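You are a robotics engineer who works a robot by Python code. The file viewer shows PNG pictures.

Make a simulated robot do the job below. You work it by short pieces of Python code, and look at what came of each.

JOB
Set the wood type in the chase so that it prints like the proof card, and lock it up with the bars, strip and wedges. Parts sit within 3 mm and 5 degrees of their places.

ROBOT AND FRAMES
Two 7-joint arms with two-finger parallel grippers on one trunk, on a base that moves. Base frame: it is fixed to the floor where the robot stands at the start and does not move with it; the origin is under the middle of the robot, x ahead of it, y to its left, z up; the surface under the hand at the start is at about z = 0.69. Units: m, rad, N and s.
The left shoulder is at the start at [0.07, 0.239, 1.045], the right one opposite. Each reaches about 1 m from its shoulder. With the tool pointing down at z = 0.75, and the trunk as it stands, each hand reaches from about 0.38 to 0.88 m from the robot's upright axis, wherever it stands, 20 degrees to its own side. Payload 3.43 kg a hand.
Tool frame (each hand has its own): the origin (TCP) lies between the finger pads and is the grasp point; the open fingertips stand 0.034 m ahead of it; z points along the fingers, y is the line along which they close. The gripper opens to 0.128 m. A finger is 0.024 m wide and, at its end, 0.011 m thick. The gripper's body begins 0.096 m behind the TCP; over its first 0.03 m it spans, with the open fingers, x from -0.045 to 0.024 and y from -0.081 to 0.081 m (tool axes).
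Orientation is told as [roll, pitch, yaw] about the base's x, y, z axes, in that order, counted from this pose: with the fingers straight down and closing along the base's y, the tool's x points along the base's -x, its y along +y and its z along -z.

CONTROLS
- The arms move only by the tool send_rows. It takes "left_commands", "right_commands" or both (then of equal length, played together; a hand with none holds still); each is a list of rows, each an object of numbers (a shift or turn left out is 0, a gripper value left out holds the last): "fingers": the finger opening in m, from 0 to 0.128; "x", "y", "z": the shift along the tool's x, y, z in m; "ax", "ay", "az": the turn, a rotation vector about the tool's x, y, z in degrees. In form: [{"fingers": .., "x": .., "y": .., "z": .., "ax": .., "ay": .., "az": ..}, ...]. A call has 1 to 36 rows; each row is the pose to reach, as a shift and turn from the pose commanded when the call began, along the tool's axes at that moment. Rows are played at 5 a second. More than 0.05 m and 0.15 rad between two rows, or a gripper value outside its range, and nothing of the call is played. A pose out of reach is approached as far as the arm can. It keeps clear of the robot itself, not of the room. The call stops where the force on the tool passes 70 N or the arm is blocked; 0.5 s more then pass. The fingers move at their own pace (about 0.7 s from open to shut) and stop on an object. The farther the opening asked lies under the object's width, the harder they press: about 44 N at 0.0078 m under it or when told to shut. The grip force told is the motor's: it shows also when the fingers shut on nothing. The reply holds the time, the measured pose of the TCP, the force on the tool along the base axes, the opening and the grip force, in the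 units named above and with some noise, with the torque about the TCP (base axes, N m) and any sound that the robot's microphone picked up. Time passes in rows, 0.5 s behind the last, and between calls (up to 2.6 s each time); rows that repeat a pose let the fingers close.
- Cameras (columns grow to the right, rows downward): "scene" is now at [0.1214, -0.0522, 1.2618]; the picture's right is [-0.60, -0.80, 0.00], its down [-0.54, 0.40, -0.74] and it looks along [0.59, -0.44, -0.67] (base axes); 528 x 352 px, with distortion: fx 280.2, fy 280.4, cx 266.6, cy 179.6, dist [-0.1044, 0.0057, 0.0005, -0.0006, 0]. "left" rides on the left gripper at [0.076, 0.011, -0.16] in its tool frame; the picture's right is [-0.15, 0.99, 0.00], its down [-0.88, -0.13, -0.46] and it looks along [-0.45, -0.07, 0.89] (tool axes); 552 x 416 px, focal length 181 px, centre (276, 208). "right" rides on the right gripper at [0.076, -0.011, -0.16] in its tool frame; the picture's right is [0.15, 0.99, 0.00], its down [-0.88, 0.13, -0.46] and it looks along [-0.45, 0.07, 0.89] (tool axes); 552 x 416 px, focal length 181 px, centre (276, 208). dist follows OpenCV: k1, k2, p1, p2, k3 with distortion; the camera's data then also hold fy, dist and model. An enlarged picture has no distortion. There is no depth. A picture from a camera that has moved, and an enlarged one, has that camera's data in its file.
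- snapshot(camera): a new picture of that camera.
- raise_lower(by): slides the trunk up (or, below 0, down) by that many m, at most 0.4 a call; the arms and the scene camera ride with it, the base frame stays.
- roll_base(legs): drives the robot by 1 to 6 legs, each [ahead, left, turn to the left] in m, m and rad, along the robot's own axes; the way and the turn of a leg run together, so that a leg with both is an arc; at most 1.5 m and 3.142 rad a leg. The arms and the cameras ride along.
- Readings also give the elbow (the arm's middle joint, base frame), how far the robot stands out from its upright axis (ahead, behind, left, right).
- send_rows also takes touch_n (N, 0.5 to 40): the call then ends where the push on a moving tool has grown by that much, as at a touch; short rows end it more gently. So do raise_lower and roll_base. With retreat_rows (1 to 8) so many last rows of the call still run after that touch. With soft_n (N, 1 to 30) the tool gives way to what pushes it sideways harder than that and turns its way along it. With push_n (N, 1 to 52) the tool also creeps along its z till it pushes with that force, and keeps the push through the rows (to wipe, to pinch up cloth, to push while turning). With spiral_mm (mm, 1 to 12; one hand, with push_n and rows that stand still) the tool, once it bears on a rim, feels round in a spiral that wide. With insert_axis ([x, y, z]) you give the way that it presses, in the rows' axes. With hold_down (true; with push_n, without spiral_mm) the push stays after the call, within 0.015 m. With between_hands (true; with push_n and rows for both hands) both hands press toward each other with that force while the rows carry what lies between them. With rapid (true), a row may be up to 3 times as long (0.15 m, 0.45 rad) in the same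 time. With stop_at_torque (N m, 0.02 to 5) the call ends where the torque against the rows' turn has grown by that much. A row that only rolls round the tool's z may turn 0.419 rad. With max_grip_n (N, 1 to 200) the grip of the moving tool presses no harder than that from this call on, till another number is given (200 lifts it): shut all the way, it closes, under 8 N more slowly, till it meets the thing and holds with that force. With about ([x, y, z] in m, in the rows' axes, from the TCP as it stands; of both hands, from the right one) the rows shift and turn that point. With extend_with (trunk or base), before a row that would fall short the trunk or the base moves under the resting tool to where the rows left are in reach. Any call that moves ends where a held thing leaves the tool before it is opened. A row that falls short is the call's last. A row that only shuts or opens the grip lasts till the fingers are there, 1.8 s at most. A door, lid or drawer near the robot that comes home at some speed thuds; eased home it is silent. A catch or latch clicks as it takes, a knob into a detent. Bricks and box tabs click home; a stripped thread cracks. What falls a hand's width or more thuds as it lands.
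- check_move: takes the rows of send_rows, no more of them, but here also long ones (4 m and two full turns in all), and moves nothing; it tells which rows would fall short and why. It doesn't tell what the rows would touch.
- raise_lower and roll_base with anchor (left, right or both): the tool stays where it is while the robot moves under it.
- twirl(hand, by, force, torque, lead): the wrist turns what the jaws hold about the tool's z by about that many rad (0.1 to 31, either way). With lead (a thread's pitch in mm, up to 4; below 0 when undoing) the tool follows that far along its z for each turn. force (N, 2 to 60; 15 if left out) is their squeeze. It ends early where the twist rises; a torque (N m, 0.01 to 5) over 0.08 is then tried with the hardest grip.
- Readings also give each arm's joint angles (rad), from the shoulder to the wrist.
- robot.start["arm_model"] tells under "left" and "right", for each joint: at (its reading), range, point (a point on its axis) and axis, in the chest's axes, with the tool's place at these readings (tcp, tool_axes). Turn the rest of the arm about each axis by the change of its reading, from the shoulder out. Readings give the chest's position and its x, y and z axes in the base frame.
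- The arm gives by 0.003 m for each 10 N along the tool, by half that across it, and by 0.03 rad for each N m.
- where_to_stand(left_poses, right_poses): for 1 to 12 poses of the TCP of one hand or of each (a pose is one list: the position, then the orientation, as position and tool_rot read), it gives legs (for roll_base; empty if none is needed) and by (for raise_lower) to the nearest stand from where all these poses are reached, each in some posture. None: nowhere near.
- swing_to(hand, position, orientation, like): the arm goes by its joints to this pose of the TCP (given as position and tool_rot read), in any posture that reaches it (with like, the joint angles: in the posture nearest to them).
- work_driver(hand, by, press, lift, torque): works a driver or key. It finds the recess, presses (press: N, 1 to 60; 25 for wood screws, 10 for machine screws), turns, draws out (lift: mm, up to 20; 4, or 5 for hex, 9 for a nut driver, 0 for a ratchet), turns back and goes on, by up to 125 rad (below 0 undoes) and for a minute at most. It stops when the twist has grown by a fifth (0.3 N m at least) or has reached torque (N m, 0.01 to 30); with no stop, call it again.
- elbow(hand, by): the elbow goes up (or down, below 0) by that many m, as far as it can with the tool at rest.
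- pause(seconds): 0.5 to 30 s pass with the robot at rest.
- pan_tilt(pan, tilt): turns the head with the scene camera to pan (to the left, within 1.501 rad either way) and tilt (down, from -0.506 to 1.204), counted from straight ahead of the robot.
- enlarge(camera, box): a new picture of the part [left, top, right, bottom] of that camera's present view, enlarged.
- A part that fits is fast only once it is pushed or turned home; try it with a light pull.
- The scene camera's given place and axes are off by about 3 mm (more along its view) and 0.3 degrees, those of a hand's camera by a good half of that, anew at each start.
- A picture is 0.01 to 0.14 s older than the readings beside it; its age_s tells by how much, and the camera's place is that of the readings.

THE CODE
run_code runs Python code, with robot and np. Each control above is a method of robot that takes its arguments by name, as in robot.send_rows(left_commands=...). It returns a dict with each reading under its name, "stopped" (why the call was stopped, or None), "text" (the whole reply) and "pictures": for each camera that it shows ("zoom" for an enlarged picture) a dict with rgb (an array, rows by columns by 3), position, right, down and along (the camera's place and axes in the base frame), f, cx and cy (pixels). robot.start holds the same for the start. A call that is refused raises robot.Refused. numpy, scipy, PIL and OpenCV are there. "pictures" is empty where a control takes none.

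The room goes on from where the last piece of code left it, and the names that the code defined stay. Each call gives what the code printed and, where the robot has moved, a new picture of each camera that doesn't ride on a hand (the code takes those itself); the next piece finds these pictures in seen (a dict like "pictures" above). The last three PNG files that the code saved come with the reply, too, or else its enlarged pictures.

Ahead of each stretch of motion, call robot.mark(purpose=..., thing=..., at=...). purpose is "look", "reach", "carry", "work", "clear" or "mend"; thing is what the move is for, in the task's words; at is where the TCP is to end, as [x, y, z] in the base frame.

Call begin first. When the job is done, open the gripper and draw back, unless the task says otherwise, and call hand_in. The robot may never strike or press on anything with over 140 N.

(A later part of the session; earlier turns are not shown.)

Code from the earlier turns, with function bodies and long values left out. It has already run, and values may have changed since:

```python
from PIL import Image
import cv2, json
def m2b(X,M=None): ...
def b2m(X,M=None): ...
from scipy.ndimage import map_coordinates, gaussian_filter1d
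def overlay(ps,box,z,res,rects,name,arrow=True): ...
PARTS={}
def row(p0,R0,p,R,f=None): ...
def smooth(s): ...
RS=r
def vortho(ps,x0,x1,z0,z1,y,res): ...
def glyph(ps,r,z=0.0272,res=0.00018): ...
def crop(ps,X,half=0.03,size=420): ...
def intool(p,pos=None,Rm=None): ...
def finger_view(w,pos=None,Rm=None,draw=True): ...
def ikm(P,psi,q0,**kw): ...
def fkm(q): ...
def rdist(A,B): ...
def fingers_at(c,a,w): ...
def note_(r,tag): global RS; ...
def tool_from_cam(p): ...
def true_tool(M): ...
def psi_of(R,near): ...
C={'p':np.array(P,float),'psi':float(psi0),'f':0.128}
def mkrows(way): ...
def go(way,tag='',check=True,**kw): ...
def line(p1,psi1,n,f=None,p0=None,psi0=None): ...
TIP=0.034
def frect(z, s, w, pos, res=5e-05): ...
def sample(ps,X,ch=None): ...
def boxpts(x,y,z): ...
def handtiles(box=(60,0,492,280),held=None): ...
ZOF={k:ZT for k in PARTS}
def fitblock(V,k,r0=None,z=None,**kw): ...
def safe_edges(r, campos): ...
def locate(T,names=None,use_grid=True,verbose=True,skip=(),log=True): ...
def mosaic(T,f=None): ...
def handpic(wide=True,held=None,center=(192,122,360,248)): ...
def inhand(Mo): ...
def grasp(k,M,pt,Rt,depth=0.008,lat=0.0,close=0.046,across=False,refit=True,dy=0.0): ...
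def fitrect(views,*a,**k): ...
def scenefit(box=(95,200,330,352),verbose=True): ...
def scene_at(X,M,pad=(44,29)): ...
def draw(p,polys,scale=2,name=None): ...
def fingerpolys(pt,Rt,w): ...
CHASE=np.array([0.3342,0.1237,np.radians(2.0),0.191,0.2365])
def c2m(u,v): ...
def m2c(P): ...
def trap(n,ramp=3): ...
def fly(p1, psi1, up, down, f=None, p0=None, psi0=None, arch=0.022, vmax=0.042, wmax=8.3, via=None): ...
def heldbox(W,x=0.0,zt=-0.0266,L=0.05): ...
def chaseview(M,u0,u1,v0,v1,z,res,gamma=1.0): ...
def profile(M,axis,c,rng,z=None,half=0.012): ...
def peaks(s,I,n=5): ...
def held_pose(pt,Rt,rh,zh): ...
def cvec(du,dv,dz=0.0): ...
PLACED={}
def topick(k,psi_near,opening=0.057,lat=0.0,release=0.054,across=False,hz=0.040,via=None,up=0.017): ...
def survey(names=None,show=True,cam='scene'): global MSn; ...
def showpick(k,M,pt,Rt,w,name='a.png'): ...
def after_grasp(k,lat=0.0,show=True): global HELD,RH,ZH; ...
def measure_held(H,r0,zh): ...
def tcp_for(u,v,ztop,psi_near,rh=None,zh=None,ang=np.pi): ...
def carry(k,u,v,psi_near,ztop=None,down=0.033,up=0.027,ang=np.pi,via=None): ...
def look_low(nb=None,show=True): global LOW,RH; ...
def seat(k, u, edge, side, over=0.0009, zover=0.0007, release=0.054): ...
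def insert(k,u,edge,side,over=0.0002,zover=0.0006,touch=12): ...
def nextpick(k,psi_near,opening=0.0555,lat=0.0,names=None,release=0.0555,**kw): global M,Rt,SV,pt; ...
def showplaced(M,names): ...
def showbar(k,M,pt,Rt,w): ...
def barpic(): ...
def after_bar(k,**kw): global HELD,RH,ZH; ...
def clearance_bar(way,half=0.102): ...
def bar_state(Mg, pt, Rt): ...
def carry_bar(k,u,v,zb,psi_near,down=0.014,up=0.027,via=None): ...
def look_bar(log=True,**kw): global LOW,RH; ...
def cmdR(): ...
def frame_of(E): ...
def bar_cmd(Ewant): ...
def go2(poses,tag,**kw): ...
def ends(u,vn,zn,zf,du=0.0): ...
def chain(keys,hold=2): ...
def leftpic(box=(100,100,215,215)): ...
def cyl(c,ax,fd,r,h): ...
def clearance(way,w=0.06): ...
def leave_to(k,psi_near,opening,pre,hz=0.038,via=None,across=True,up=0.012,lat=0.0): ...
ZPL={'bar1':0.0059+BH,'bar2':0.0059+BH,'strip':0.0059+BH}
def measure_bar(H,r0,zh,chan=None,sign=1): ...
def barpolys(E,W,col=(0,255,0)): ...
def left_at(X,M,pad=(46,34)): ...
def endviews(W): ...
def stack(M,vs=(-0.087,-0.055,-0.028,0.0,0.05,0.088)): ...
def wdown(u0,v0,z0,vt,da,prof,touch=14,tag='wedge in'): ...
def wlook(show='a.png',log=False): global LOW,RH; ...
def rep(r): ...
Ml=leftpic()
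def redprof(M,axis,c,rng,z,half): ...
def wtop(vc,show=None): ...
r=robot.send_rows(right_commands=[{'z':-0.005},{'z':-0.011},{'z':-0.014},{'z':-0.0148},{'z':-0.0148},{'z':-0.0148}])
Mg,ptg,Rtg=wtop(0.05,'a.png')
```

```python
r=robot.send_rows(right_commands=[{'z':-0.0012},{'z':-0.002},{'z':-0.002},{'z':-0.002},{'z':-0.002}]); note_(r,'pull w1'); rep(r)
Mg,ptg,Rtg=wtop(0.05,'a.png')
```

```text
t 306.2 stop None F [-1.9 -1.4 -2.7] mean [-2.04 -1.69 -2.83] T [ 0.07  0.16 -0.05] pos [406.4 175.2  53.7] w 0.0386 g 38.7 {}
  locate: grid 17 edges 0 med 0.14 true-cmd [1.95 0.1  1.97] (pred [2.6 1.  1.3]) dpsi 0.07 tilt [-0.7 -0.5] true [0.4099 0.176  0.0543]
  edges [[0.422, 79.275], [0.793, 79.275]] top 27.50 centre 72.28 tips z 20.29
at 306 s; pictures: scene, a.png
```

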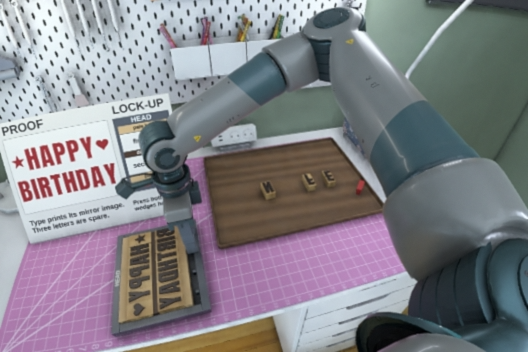

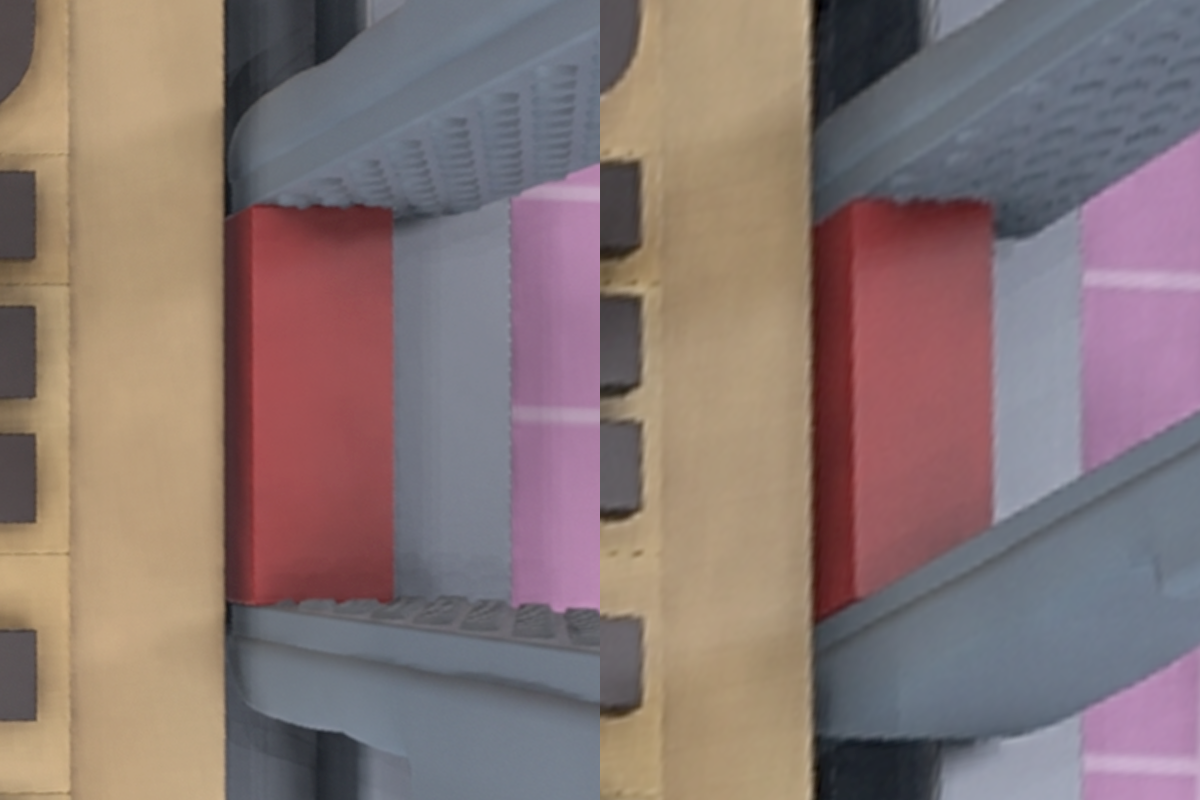

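```python
C['p']=np.array([0.4079,0.1760,0.0557]); C['R']=None; print(C)
PLACED['w1']=np.array([*c2m(0.0722,0.050),CHASE[2]+np.pi/2,0.040,0.014]); PARTS.pop('w1'); ZPL['w1']=ZPL['w2']=0.0276
r=topick('w2',-222,opening=0.049,lat=-0.0062,release=0.046,hz=0.039,up=0.018)
Mo=handpic(); M,pt,Rt=locate(Mo)
showpick('w2',M,pt,Rt,0.049,'a.png'); print('read',b2m(r['right_position']))
```

```text
{'p': array([0.4079, 0.176 , 0.0557]), 'psi': -178.17046650013054, 'f': 0.032, 'R': None}
  rows 22 clearance (0.031, 'case')
[to w2] t=311.9 stop=None read-cmd=[0.6 0.3 1.5] F=[ 0.6  0.1 -0.7] w=0.0486 g=0.1 q=[ 2.01  1.63 -2.07  1.92 -1.61  1.52 -0.16] elbow=[ 1.07 -0.05  0.33]
    {"right joints allow a turn about the tool's z of": [3.142, -2.793], 'heard': 'pop'}
  locate: grid 46 edges 28 med 0.14 true-cmd [5.53 1.72 1.79] (pred [4.6 1.8 0.4]) dpsi 0.06 tilt [-0.7 -2.6] true [0.8912 0.2382 0.0744]
read [0.88630971 0.23682052 0.0741    ]
at 312 s; pictures: scene, a.png
```

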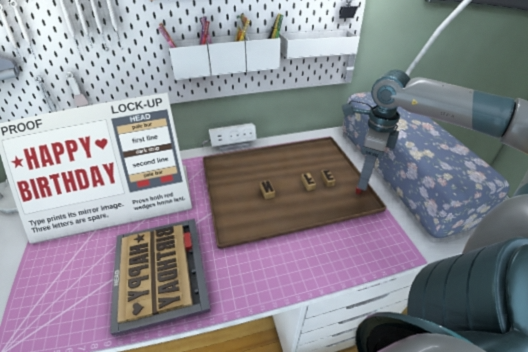

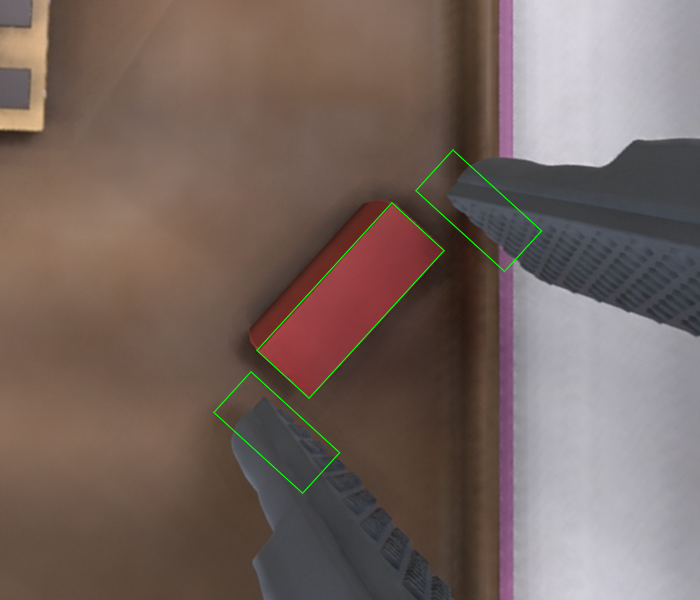

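```python
print(r['text'][:200]); print([l for l in r['text'].split('\n') if not l.startswith(('left','right','trunk','robot','stands','chest','head '))])
Ms=scenefit(box=(60,215,260,352),verbose=True); Ml=leftpic()
Image.fromarray(np.hstack([chaseview(Mx,0.04,0.10,0.01,0.09,0.0276,0.0001,0.8) for Mx in(Ms,Ml)])).save('b.png')
Image.fromarray(chaseview(Ms,-0.105,0.105,-0.125,0.125,0.0265,0.00025,0.9)).save('s.png')
p=scene_at(np.r_[c2m(0.072,0.05),0.02],Ms); Image.fromarray(cv2.resize(p['rgb'],None,fx=2,fy=2,interpolation=cv2.INTER_CUBIC)).save('c.png')
for nm,Mx in(('scene',Ms),('left',Ml)):
    print(nm,[redprof(Mx,'u',0.073,(v0-0.004,v0+0.004),0.0276,0.013) for v0 in (0.04,0.05,0.06)],[redprof(Mx,'v',0.05,(0.068,0.076),0.0276,0.03)])
```

```text
t: 311.9
left_position: [0.6506, 0.0707, 1.041]
left_tool_rot: [0.002, 0.002, 0.005]
left_wrist_force: [-0.4, 0.3, 0.1]
left_torque: [0.01, -0.03, 0.01]
left_grip_width: 0.1278
left_finger_force: 0.1

['t: 311.9', 'heard: pop']
n 51 rms mm [0.177 0.1  ] dpos mm [2.53 2.47 1.12] drot deg [-0.231  0.209  0.105]
scene [(65.1, 79.75), (65.15, 79.65), (65.15, 79.75)] [(31.0, 71.3)]
left [(66.35, 80.55), (66.3, 80.55), (66.3, 80.55)] [(30.4, 70.8)]
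at 312 s; pictures: b.png, s.png, c.png
```

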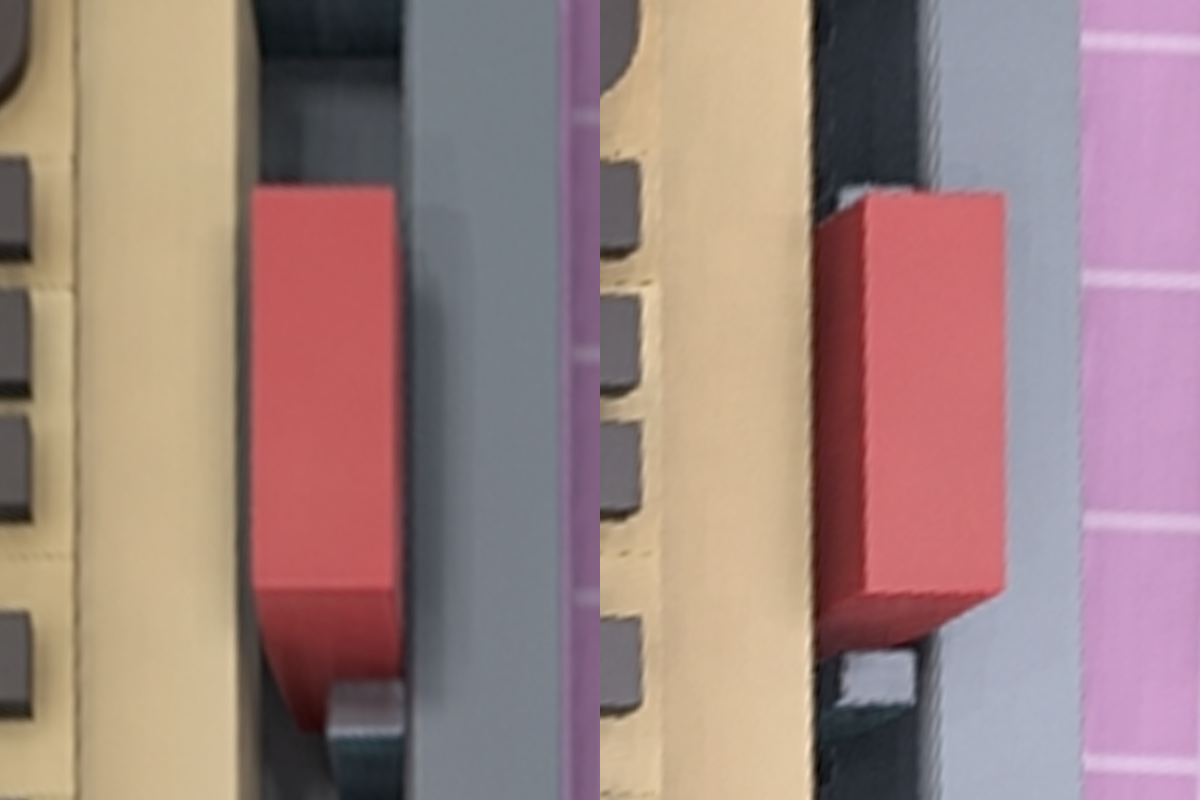

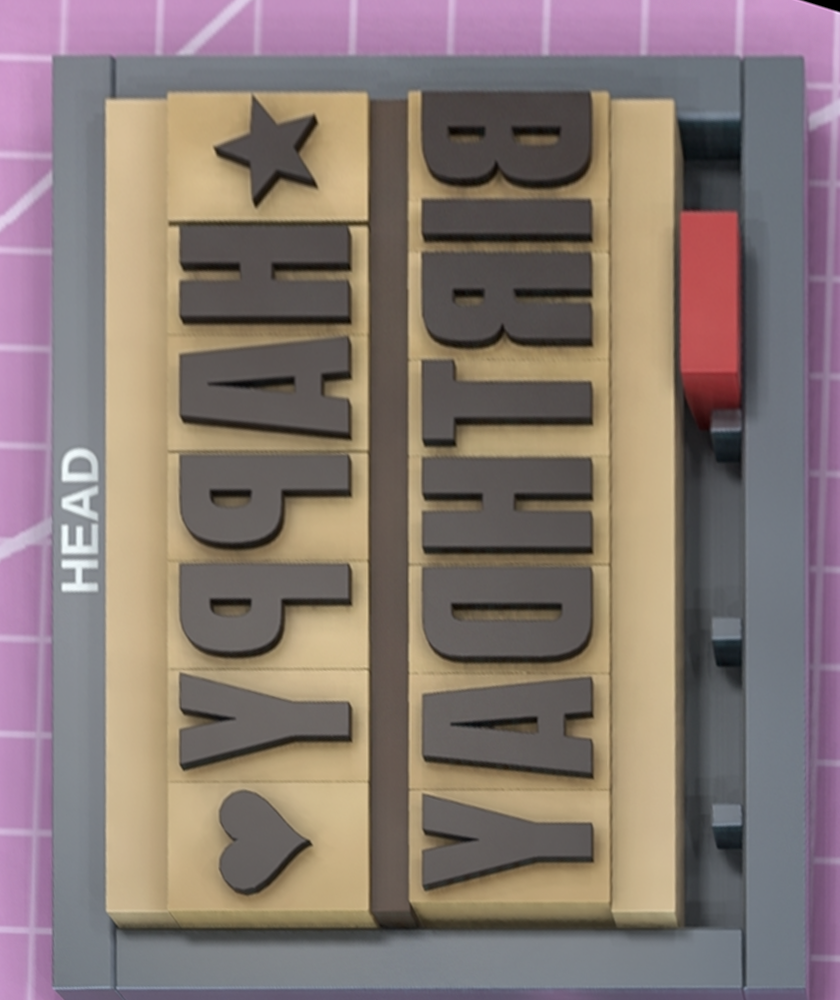

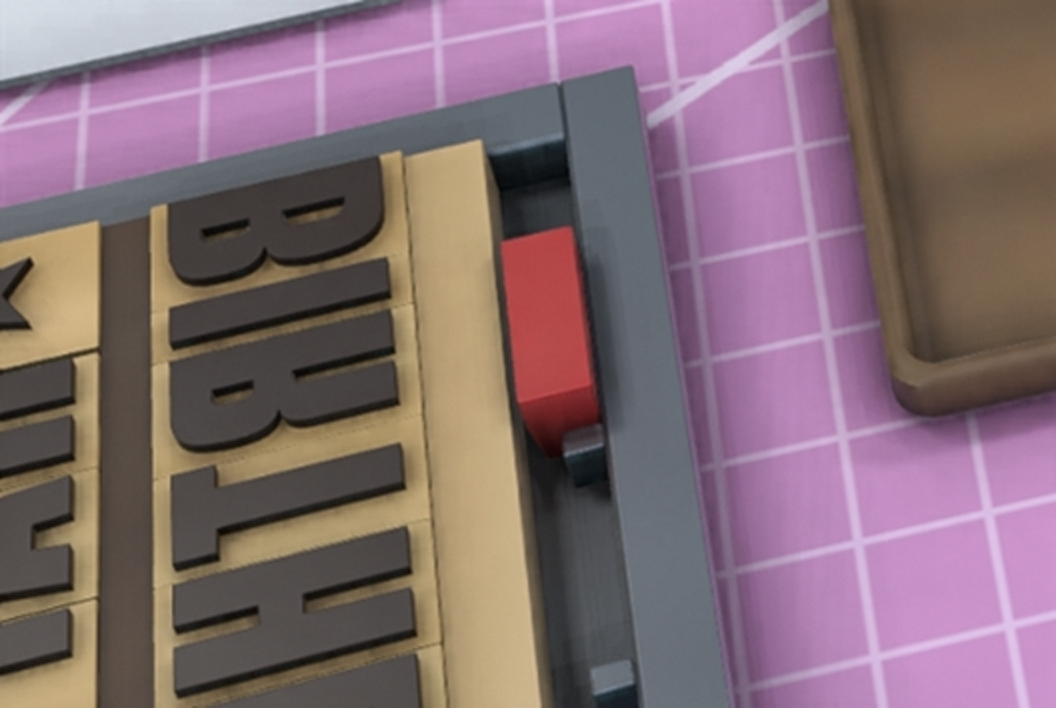

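```python
robot.mark(purpose='reach',thing='red wedge',at=m2b([0.8865,0.2367,0.0545]).tolist())
r=grasp('w2',M,pt,Rt,depth=0.0039,lat=-0.0062,close=0.030)
Mo=handpic(); Mg,ptg,Rtg=locate(Mo,skip=('w2',),log=False)
print('read',b2m(r['right_position']))
H=inhand(Mo); ZH=ZOF['w2']-ptg[2]; print('depth',(ZH+TIP)*1000)
r0=PARTS['w2']; a=r0[2]-np.radians(psi_of(Rtg,C['psi'])); F=np.diag([1.,-1,-1]); c=F@Rtg.T@(np.r_[r0[:2],ZOF['w2']]-ptg); print(c*1000,np.degrees(a))
rr,info=fitrect(H,[c[0],0,np.pi/2,0.040,0.014],ZH,edges=(2,),fixL=0.040,fixW=0.014,srchs=(0.002,0.0008),chan=[1,-1,0]); rr[1]=0; print(rr*[1000,1000,57.3,1000,1000],info)
RH=rr; HELD=['w2']
overlay(H,(-0.04,0.04,-0.04,0.04),ZH,0.0001,{'h':rr},'h.png',True)
```

```text
refit w2 [0.28 0.04] 0.13 ([3, 3, 8, 8], 22)
  move [ -0.58   0.09 -18.76] turn 0.02
[grasp w2] t=314.6 stop=None read-cmd=[ 1.4 -0.8  2.5] F=[ 0.2  0.2 -0.9] w=0.0387 g=39.6 q=[ 1.98  1.62 -2.09  1.92 -1.63  1.47 -0.16] elbow=[ 1.07 -0.05  0.33]
    {'left_mean force': [0.0, 0.08, 0.17], 'right_mean force': [-0.29, 0.09, 0.17], "right joints allow a turn about the tool's z of": [3.142, -2.793]}
  locate: grid 40 edges 14 med 0.12 true-cmd [5.27 1.04 2.33] (pred [4.7 1.7 0.5]) dpsi -0.02 tilt [-2.1 -3.2] true [0.8904 0.2376 0.0561]
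read [0.88648212 0.2358154  0.0563    ]
depth 3.359300821629083
[  6.66304133  -0.5563921  -30.63471896] 269.9493096224949
[ 6.1117335   0.         89.79304234 40.         13.99999999] ([0, 0, 7, 0], 7)
at 315 s; pictures: scene, h.png
```

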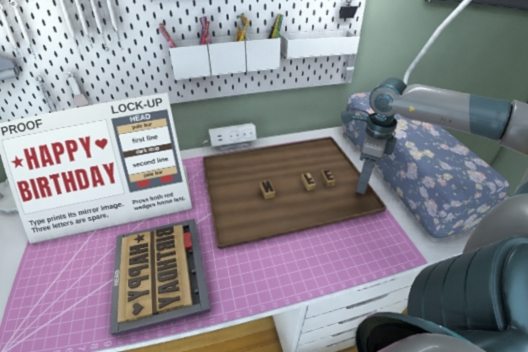

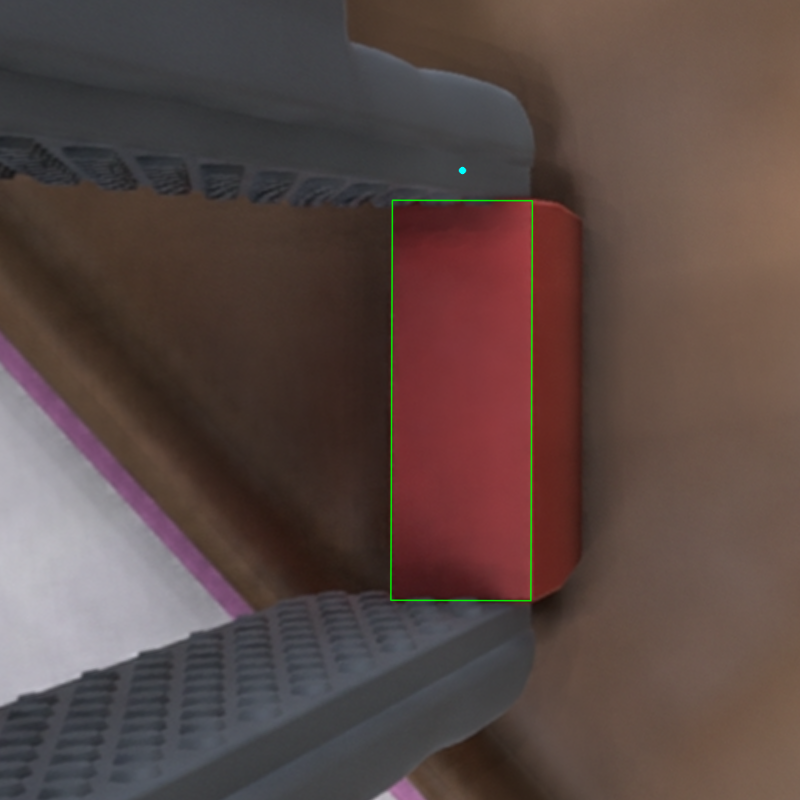

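```python
r=carry('w2',0.0722,-0.0500,-178,ztop=0.0495,down=0.014,up=0.026,ang=-np.pi/2)
wlook(log=True); Mg=LOW['M']
for v0 in (-0.062,-0.05,-0.038):
    print('v',v0,'bar z24.4',peaks(*profile(Mg,'u',0.062,(v0-0.003,v0+0.003),z=0.0244,half=0.003)),'wedge top',redprof(Mg,'u',0.073,(v0-0.003,v0+0.003),LOW['z'],0.012),'wedge bottom',peaks(*profile(Mg,'u',0.067,(v0-0.003,v0+0.003),z=LOW['z']-0.0216,half=0.003)))
print('lugs',peaks(*profile(Mg,'v',-0.026,(0.0715,0.073),z=0.0185,half=0.007)),peaks(*profile(Mg,'v',-0.074,(0.0715,0.073),z=0.0185,half=0.007)))
```

```text
rows 22 clearance (0.022, 'case')
[carry w2] t=320.1 stop=None read-cmd=[-1.2  0.3  1.5] F=[ 0.4 -0.  -0.3] w=0.0387 g=39.7 q=[ 1.82  0.5  -1.96  2.27 -1.57  1.23  0.49] elbow=[0.7  0.2  0.43]
    {"right joints allow a turn about the tool's z of": [2.443, -3.491]}
  locate: grid 15 edges 0 med 0.08 true-cmd [1.67 1.01 3.29] (pred [2.6 0.9 1.5]) dpsi -0.01 tilt [ 1.8 -5.6] true [0.4133 0.0766 0.082 ]
  in hand [ 6.17  0.   89.88 40.   14.  ] ([0, 0, 7, 0], 7)
  wedge u 71.28 v -50.03 top 51.31 yaw 0.09
v -0.062 bar z24.4 [(62.6, -6), (63.45, -57)] wedge top (81.7, 78.35) wedge bottom [(64.75, 5), (65.8, 34)]
v -0.05 bar z24.4 [(62.5, -6), (63.4, -51), (64.55, -3)] wedge top (81.65, 78.3) wedge bottom [(64.65, 6), (65.15, -4), (65.75, 35)]
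v -0.038 bar z24.4 [(62.5, -6), (63.4, -55), (64.5, -3)] wedge top (81.65, 78.25) wedge bottom [(64.65, 4), (65.1, -3), (65.75, 38)]
lugs [(-25.75, -12), (-25.05, 15), (-24.35, -29), (-23.75, -17), (-22.05, 7)] [(-76.7, 24), (-76.15, -4), (-71.8, -21), (-71.25, 35), (-70.7, -7)]
at 320 s; pictures: scene, a.png
```

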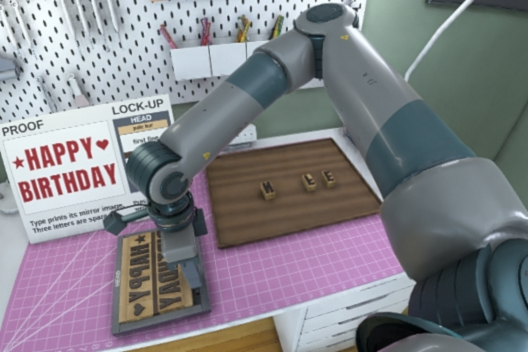

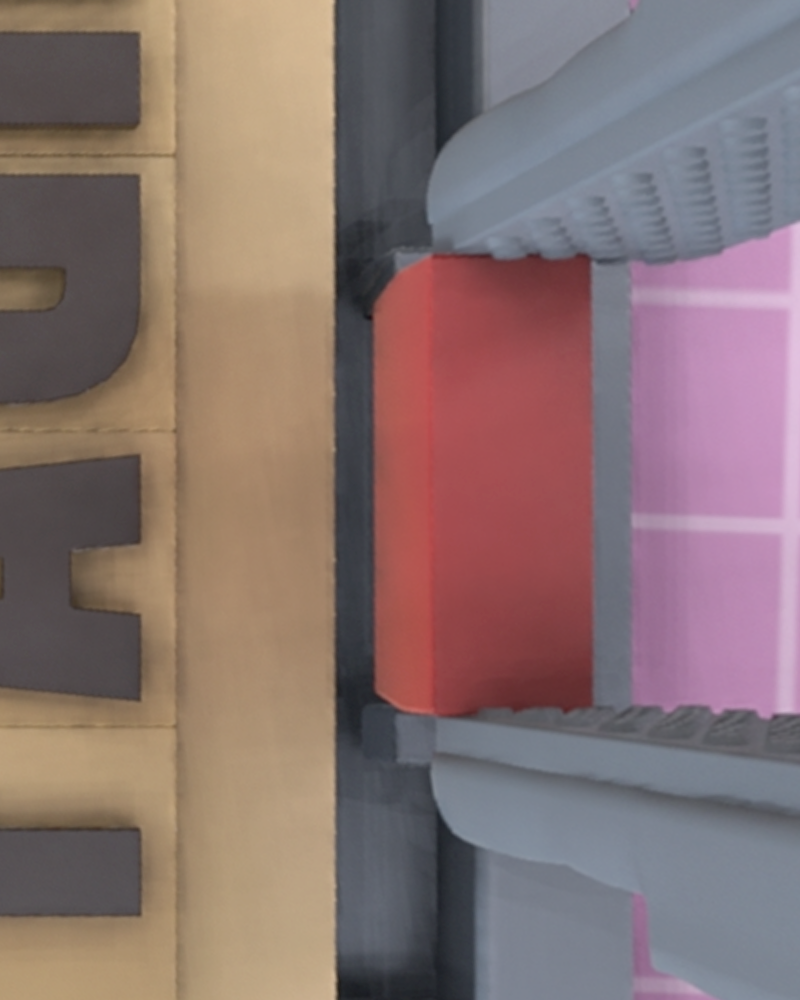

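```python
W0=dict(p=C['p'].copy(),read=b2m(RS['right_position']),u=0.07128,v=-0.05003,z=LOW['z'])
r,way=wdown(0.07128,-0.05003,LOW['z'],-0.0501,0.05,[(71.6,50.0),(71.9,46.5),(72.0,42.0),(72.1,37.5),(72.2,33.5),(72.2,30.8),(72.2,29.2),(72.2,29.2),(72.2,29.2)],touch=10,tag='w2 in')
rep(r); wlook(log=False)
```

```text
[w2 in] t=322.1 stop=None read-cmd=[ 0.2 -1.4  2.2] F=[-1.7  1.2 -0.5] w=0.0387 g=39.3 q=[ 1.79  0.5  -1.99  2.27 -1.63  1.2   0.51] elbow=[0.7  0.21 0.42]
    {'left_mean force': [-0.02, 0.4, 0.01], 'right_mean force': [1.12, 1.07, 0.15], "right joints allow a turn about the tool's z of": [2.443, -3.491]}
t 322.1 stop None F [-1.7  1.2 -0.5] mean [-1.4   0.66  0.15] T [ 0.03  0.06 -0.04] pos [412.7  74.1  58.8] w 0.0387 g 39.3 {}
  locate: grid 12 edges 0 med 0.08 true-cmd [2.89 0.12 3.35] (pred [2.5 0.9 1.6]) dpsi 0.06 tilt [-1.3 -1.4] true [0.4154 0.0757 0.0599]
  in hand [ 6.14  0.   89.88 40.   14.  ] ([0, 0, 7, 0], 7)
  wedge u 73.31 v -50.91 top 29.28 yaw 0.11
at 322 s; pictures: scene, a.png
```

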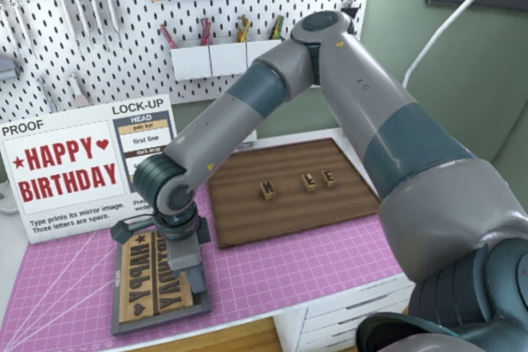

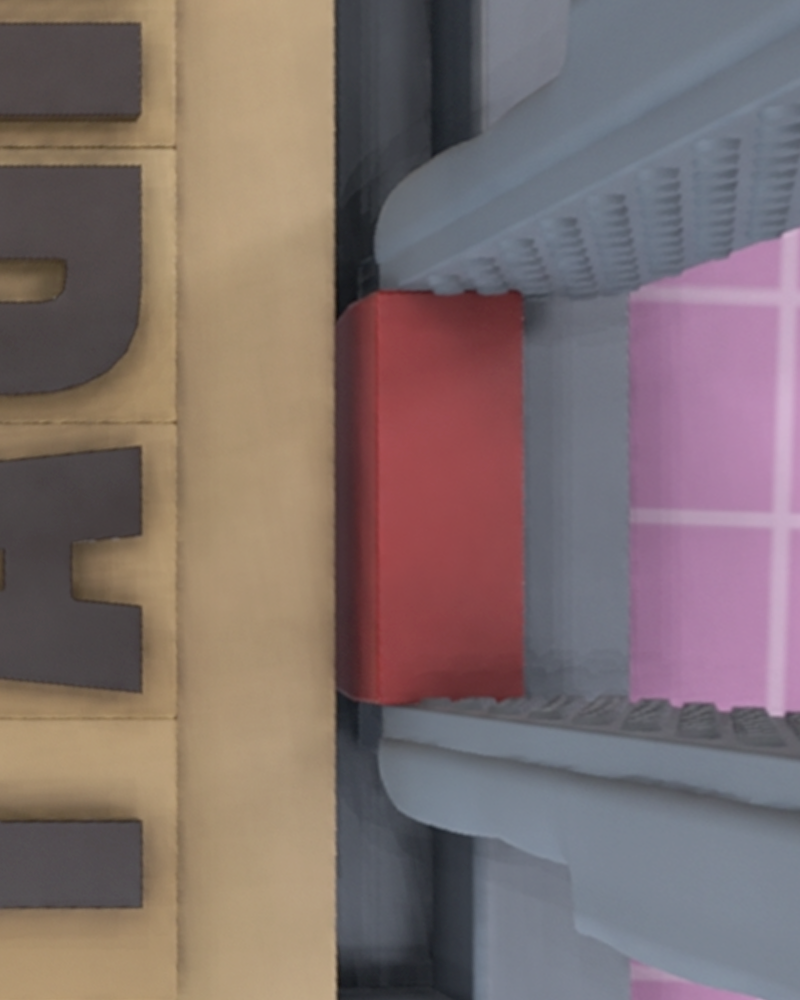

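```python
robot.mark(purpose='work',thing='red wedge',at=(np.array(RS['right_position'])-[0,0,0.002]).tolist())
d=cmdR().T@cvec(-0.0007,0.0006,0); print(d)
Z0=b2m(RS['right_position'])[2]
r=robot.send_rows(right_commands=[{'x':float(d[0]),'y':float(d[1]),'z':0.0}]*7,push_n=28); note_(r,'press w2'); rep(r)
C['p']=C['p']+cvec(-0.0007,0.0006,0)
Mg,ptg,Rtg=wtop(-0.05,'a.png')
```

```text
[0.00069814 0.00060216 0.        ]
t 323.8 stop None F [ 1.4  0.6 28.4] mean [ 0.67  0.58 21.8 ] T [-0.12  0.11 -0.02] pos [411.3  74.   53.4] w 0.0388 g 39.5 {'heard': 'snap'}
  locate: grid 12 edges 0 med 0.09 true-cmd [ 2.91 -0.02 -1.4 ] (pred [2.5 0.9 1.6]) dpsi 0.04 tilt [-5.7 -1.7] true [0.4147 0.0761 0.0552]
  edges [[0.407, 79.425], [0.794, 79.475]] top 27.63 centre 72.37 tips z 21.16
at 324 s; pictures: scene, a.png
```

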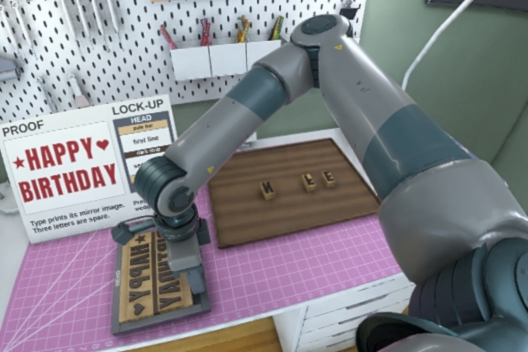

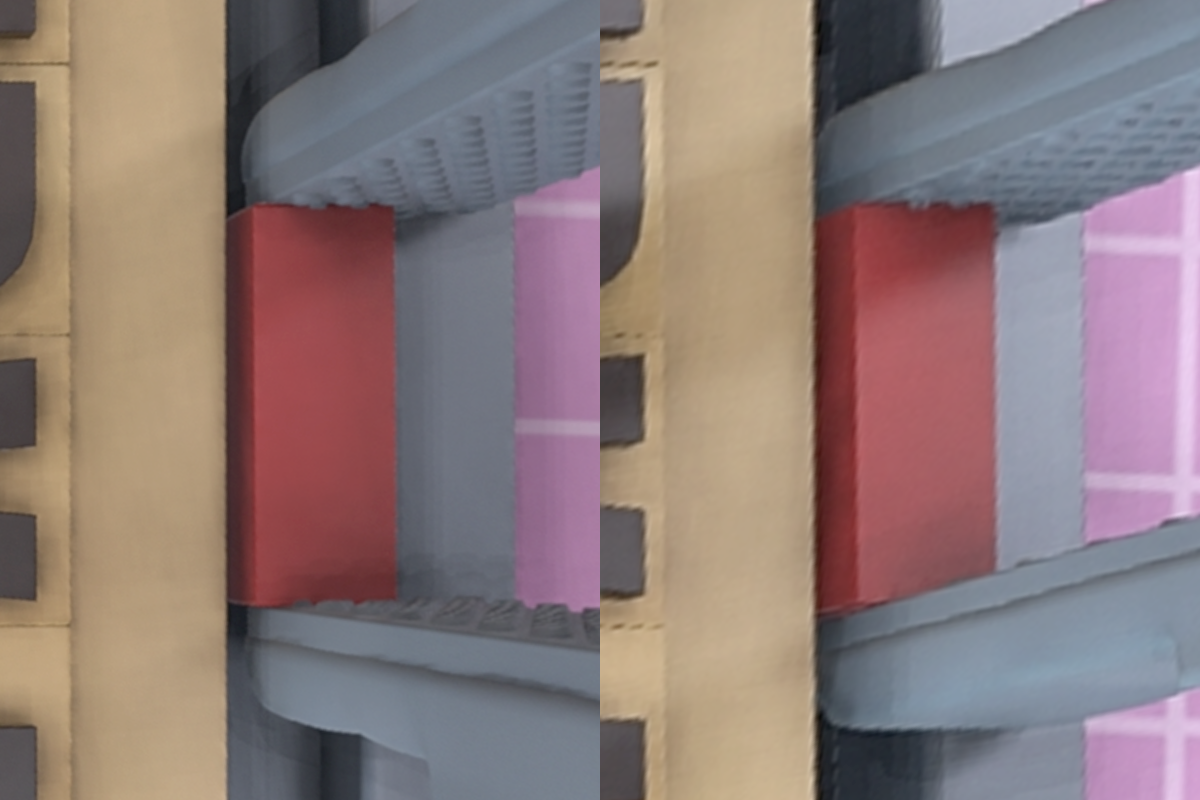

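```python
r=robot.send_rows(right_commands=[{'z':-0.005},{'z':-0.011},{'z':-0.0142},{'z':-0.0155},{'z':-0.0155},{'z':-0.0155},{'z':-0.0155}]); note_(r,'pull w2'); rep(r)
Mg,ptg,Rtg=wtop(-0.05,'a.png')
```

```text
t 325.2 stop None F [-0.5  0.9  0.2] mean [-0.49 -0.33 -0.07] T [ 0.02  0.02 -0.02] pos [413.5  75.9  59.5] w 0.0387 g 39.9 {'heard': 'pop'}
  locate: grid 12 edges 0 med 0.08 true-cmd [3.72 0.33 4.36] (pred [2.5 0.9 1.6]) dpsi 0.01 tilt [ 1.1 -4.6] true [0.4155 0.0765 0.0609]
  edges [[0.397, 82.825], [0.794, 85.125]] top 33.30 centre 73.52 tips z 26.92
at 325 s; pictures: scene, a.png
```

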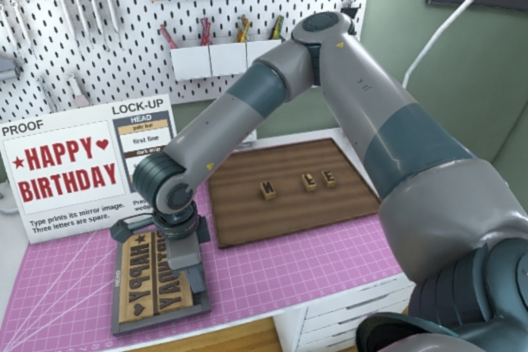

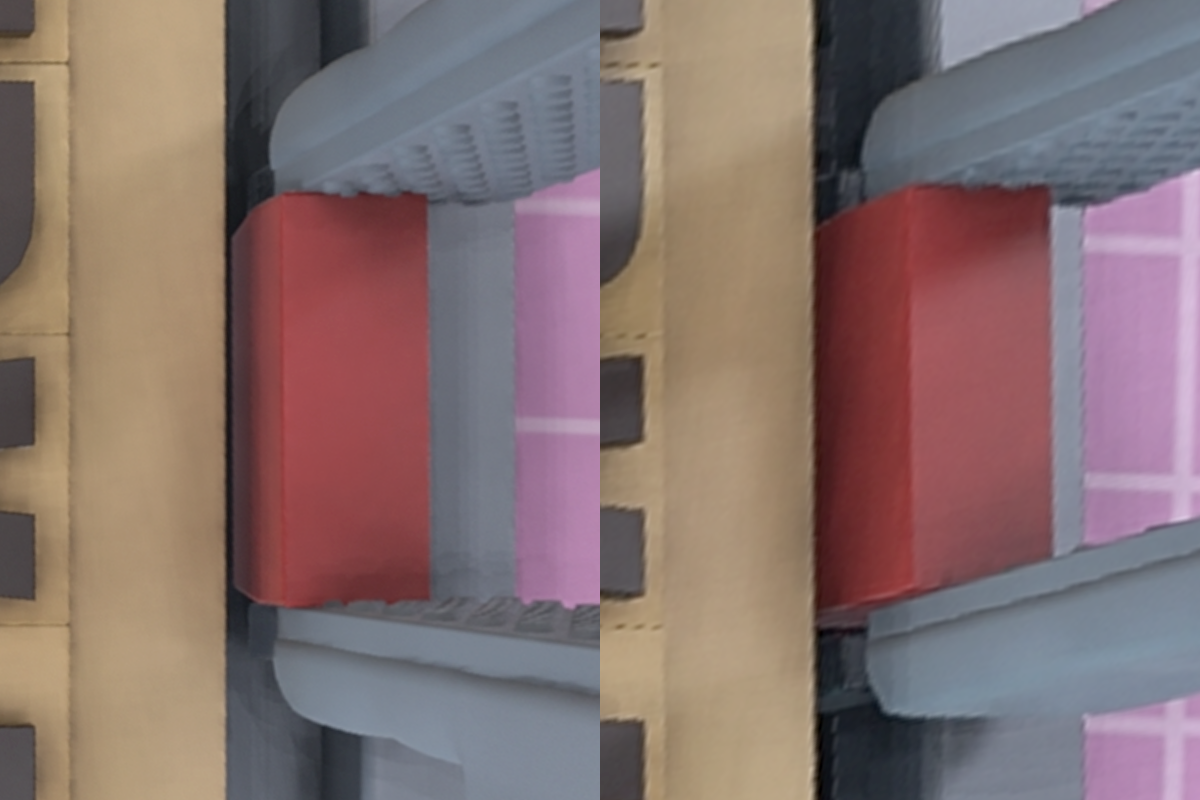

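```python
zt=33.3
# commanded pose re-synced to the free hand
C['p']=np.array([C['p'][0],C['p'][1],0.0609-0.0033]); P0=C['p'].copy()
def wz(top,du=0.0,dv=0.0): return (P0+cvec(du*1e-3,dv*1e-3,(top-zt)*1e-3),C['psi'],None)
robot.mark(purpose='mend',thing='red wedge',at=m2b(wz(27.6)[0]).tolist())
du,dv=-1.2,-0.2
way=[wz(37,du*.5,dv*.5),wz(42,du,dv),wz(44,du,dv),wz(42,du,dv),wz(37,du,dv),wz(32,du,dv),wz(28.5,du,dv),wz(25,du,dv),wz(21.5,du,dv),wz(19.5,du,dv),wz(19.5,du,dv),wz(19.5,du,dv)]
r=go(way,'re-press w2',check=False); rep(r)
Mg,ptg,Rtg=wtop(-0.05,'a.png')
```

```text
[re-press w2] t=327.7 stop=None read-cmd=[ 1.   0.2 10.3] F=[ 6.6 -1.9 26.5] w=0.0387 g=39.7 q=[ 1.77  0.5  -1.98  2.26 -1.64  1.22  0.5 ] elbow=[0.7  0.21 0.41]
    {'left_mean force': [-0.26, -0.23, -0.19], 'right_mean force': [-3.33, -4.33, 24.85], "right joints allow a turn about the tool's z of": [2.443, -3.491], 'heard': 'snap'}
t 327.7 stop None F [ 6.6 -1.9 26.5] mean [ 5.24 -1.55 24.85] T [-0.07 -0.05 -0.02] pos [411.6  76.   54.1] w 0.0387 g 39.7 {'heard': 'snap'}
Traceback (most recent call last):
  File "code126", line 9, in <module>
    Mg,ptg,Rtg=wtop(-0.05,'a.png')
               ~~~~^^^^^^^^^^^^^^^
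  File "code116", line 5, in wtop
    Mo=handpic(); Mg,ptg,Rtg=locate(Mo,names=('none',),log=False); Ml=leftpic(); o=[]
                             ~~~~~~^^^^^^^^^^^^^^^^^^^^^^^^^^^^^^
  File "code33", line 68, in locate
    s=least_squares(f,x,loss='soft_l1',x_scale=1e-3); s=least_squares(f,s.x,loss='cauchy',x_scale=1e-3); x=s.x
  File "code33", line 66, in f
    pos,Rc=pose(x); w=D@Rc.T; X=pos+w*((Z-pos[2])/w[:,2])[:,None]
                      ~^~~~~
ValueError: matmul: Input operand 1 has a mismatch in its core dimension 0, with gufunc signature (n?,k),(k,m?)->(n?,m?) (size 3 is different from 0)
at 328 s; pictures: scene, 1830_zoom.png, 1831_zoom.png, 1832_zoom.png
```

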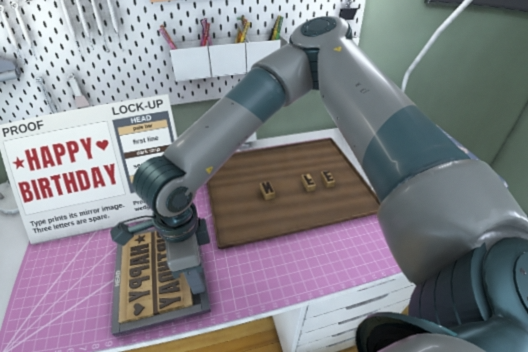

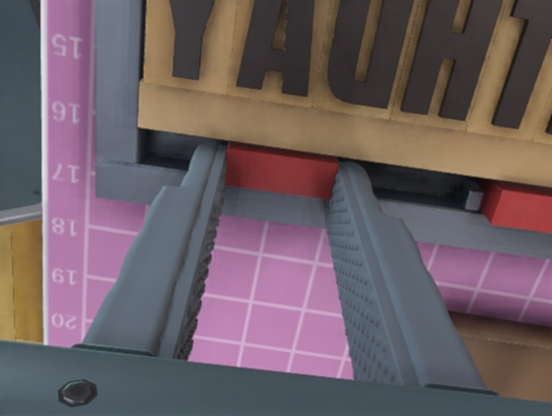

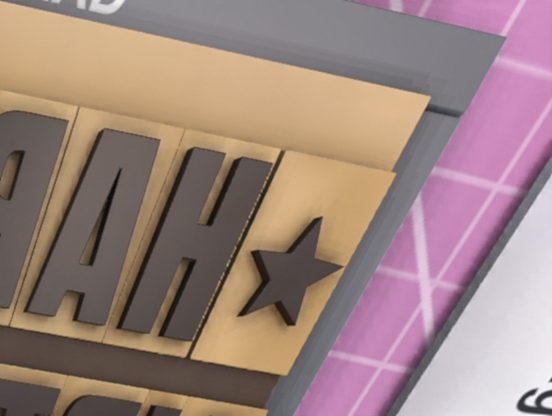

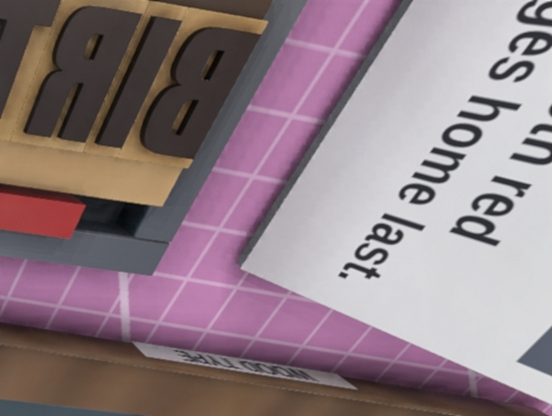

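```python
robot.mark(purpose='work',thing='red wedge',at=m2b(wz(27.6)[0]).tolist())
way=[wz(23,du,dv),wz(26.5,du+0.2,dv),wz(27.9,du+0.3,dv),wz(28.4,du+0.3,dv),wz(28.4,du+0.3,dv),wz(28.4,du+0.3,dv),wz(28.4,du+0.3,dv)]
r=go(way,'pull w2',check=False); rep(r)
Mg,ptg,Rtg=wtop(-0.05,'a.png')
```

```text
[pull w2] t=329.2 stop=None read-cmd=[0.6 0.2 1.5] F=[-0.1 -1.7 -1. ] w=0.0387 g=39.4 q=[ 1.78  0.49 -1.99  2.27 -1.64  1.21  0.51] elbow=[0.7  0.21 0.41]
    {'left_mean force': [0.12, 0.1, 0.18], 'right_mean force': [-1.34, 0.54, -1.12], "right joints allow a turn about the tool's z of": [2.443, -3.491]}
t 329.2 stop None F [-0.1 -1.7 -1. ] mean [-0.02 -1.44 -1.12] T [ 0.01  0.03 -0.01] pos [411.5  76.1  54.2] w 0.0387 g 39.4 {}
  locate: grid 12 edges 0 med 0.08 true-cmd [3.72 0.27 2.29] (pred [2.5 0.9 1.6]) dpsi 0.11 tilt [-0.8 -3.3] true [0.4146 0.0762 0.055 ]
  edges [[0.413, 79.5], [0.793, 79.45]] top 27.37 centre 72.55 tips z 20.99
at 329 s; pictures: scene, a.png
```

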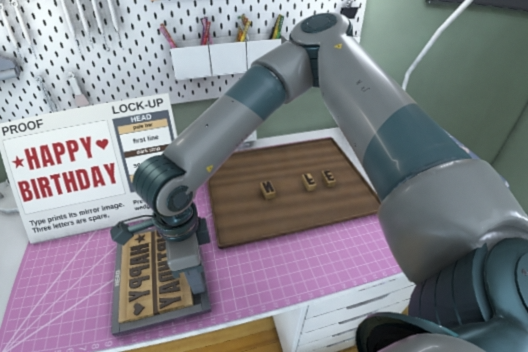

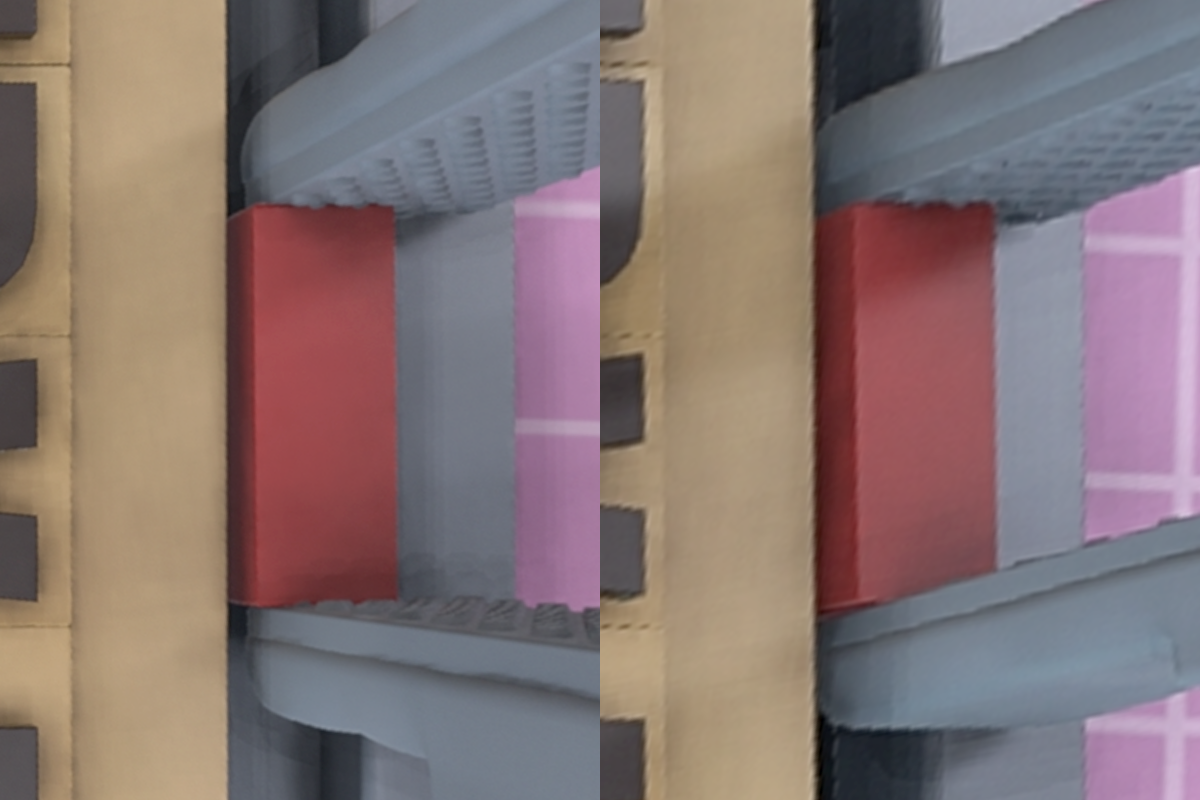

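```python
robot.mark(purpose='clear',thing='red wedge',at=m2b(wz(45)[0]).tolist())
p_,ps_,_=wz(27.0,du+0.3,dv-0.3)
r=go([(p_,ps_,None),(p_,ps_,None),(p_,ps_,0.049)],'release w2',check=False); rep(r)
Mg,ptg,Rtg=wtop(-0.05,'a.png')
```

```text
[release w2] t=330.2 stop=None read-cmd=[0.4 0.5 3.1] F=[0.6 0.4 2. ] w=0.0486 g=0.0 q=[ 1.78  0.49 -1.99  2.26 -1.63  1.21  0.51] elbow=[0.7  0.21 0.41]
    {'left_mean force': [0.03, -0.15, -0.36], 'right_mean force': [-0.26, -0.99, 1.19], "right joints allow a turn about the tool's z of": [2.443, -3.491]}
t 330.2 stop None F [0.6 0.4 2. ] mean [1.02 0.11 1.19] T [-0.03 -0.02 -0.01] pos [411.4  76.1  54.4] w 0.0486 g 0.0 {}
  locate: grid 14 edges 0 med 0.06 true-cmd [2.54 0.36 3.61] (pred [2.5 0.9 1.6]) dpsi 0.12 tilt [ 3.  -2.8] true [0.4135 0.076  0.0549]
  edges [[0.423, 79.45], [0.793, 79.525]] top 27.70 centre 72.36 tips z 20.91
at 330 s; pictures: scene, a.png
```

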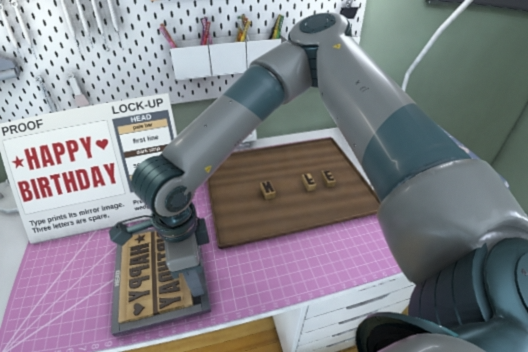

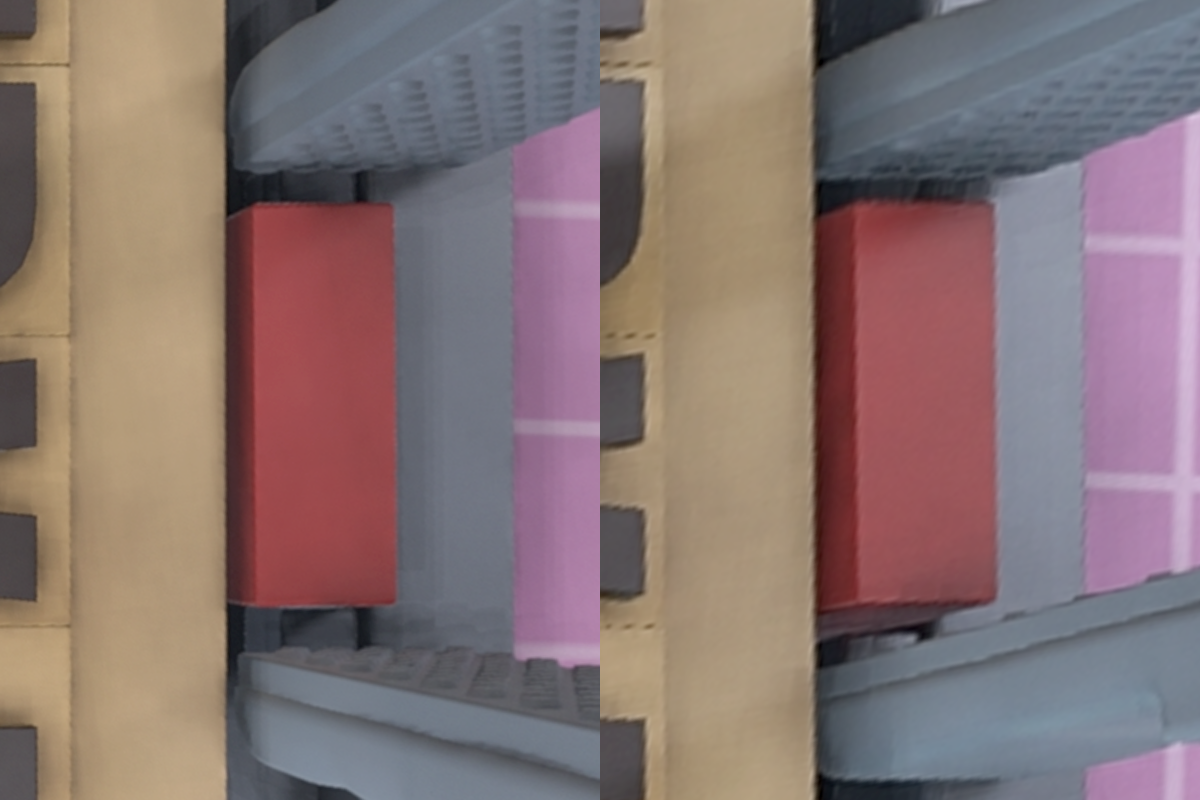

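```python
PLACED['w2']=np.array([*c2m(0.0724,-0.0503),CHASE[2]+np.pi/2,0.040,0.014]); PARTS.pop('w2',None)
tg=np.array([0.4083,0.1760,0.0562])
robot.mark(purpose='mend',thing='red wedge',at=m2b(tg+[0,0,0.001]).tolist())
way=fly(tg,-178.17,0.017,0.013,arch=0.006); way.append(way[-1])
print(np.round([w[0]*1000 for w in way],1).tolist(),clearance(way))
r=go(way,'to w1 again'); rep(r)
Mg,ptg,Rtg=wtop(0.05,'a.png'); print(m2c(ptg)*1000,psi_of(Rtg,-178))
```

```text
[[410.9, 75.6, 57.3], [410.9, 75.6, 68.3], [410.7, 84.2, 73.1], [410.1, 107.1, 74.5], [409.1, 144.4, 74.9], [408.5, 167.4, 73.8], [408.3, 176.0, 69.2], [408.3, 176.0, 62.7], [408.3, 176.0, 57.8], [408.3, 176.0, 56.2], [408.3, 176.0, 56.2]] (0.099, 'card')
[to w1 again] t=332.7 stop=None read-cmd=[ 0.6 -0.7  2.4] F=[ 0.1 -1.   0. ] w=0.0486 g=0.1 q=[ 1.78  0.56 -1.98  2.01 -1.53  1.23  0.18] elbow=[0.73 0.2  0.41]
    {"right joints allow a turn about the tool's z of": [2.793, -3.142]}
t 332.7 stop None F [ 0.1 -1.   0. ] mean None T [0.02 0.02 0.  ] pos [408.9 175.3  58.6] w 0.0486 g 0.1 {}
  locate: grid 16 edges 0 med 0.13 true-cmd [3.33 0.66 3.31] (pred [2.5 1.  1.4]) dpsi 0.11 tilt [2.7 1.4] true [0.4116 0.1767 0.0595]
  edges [[0.404, 80.2], [0.793, 80.6]] top 28.53 centre 72.78 tips z 25.51
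[79.23308214 50.22690507] -178.0591206667093
at 333 s; pictures: scene, a.png
```

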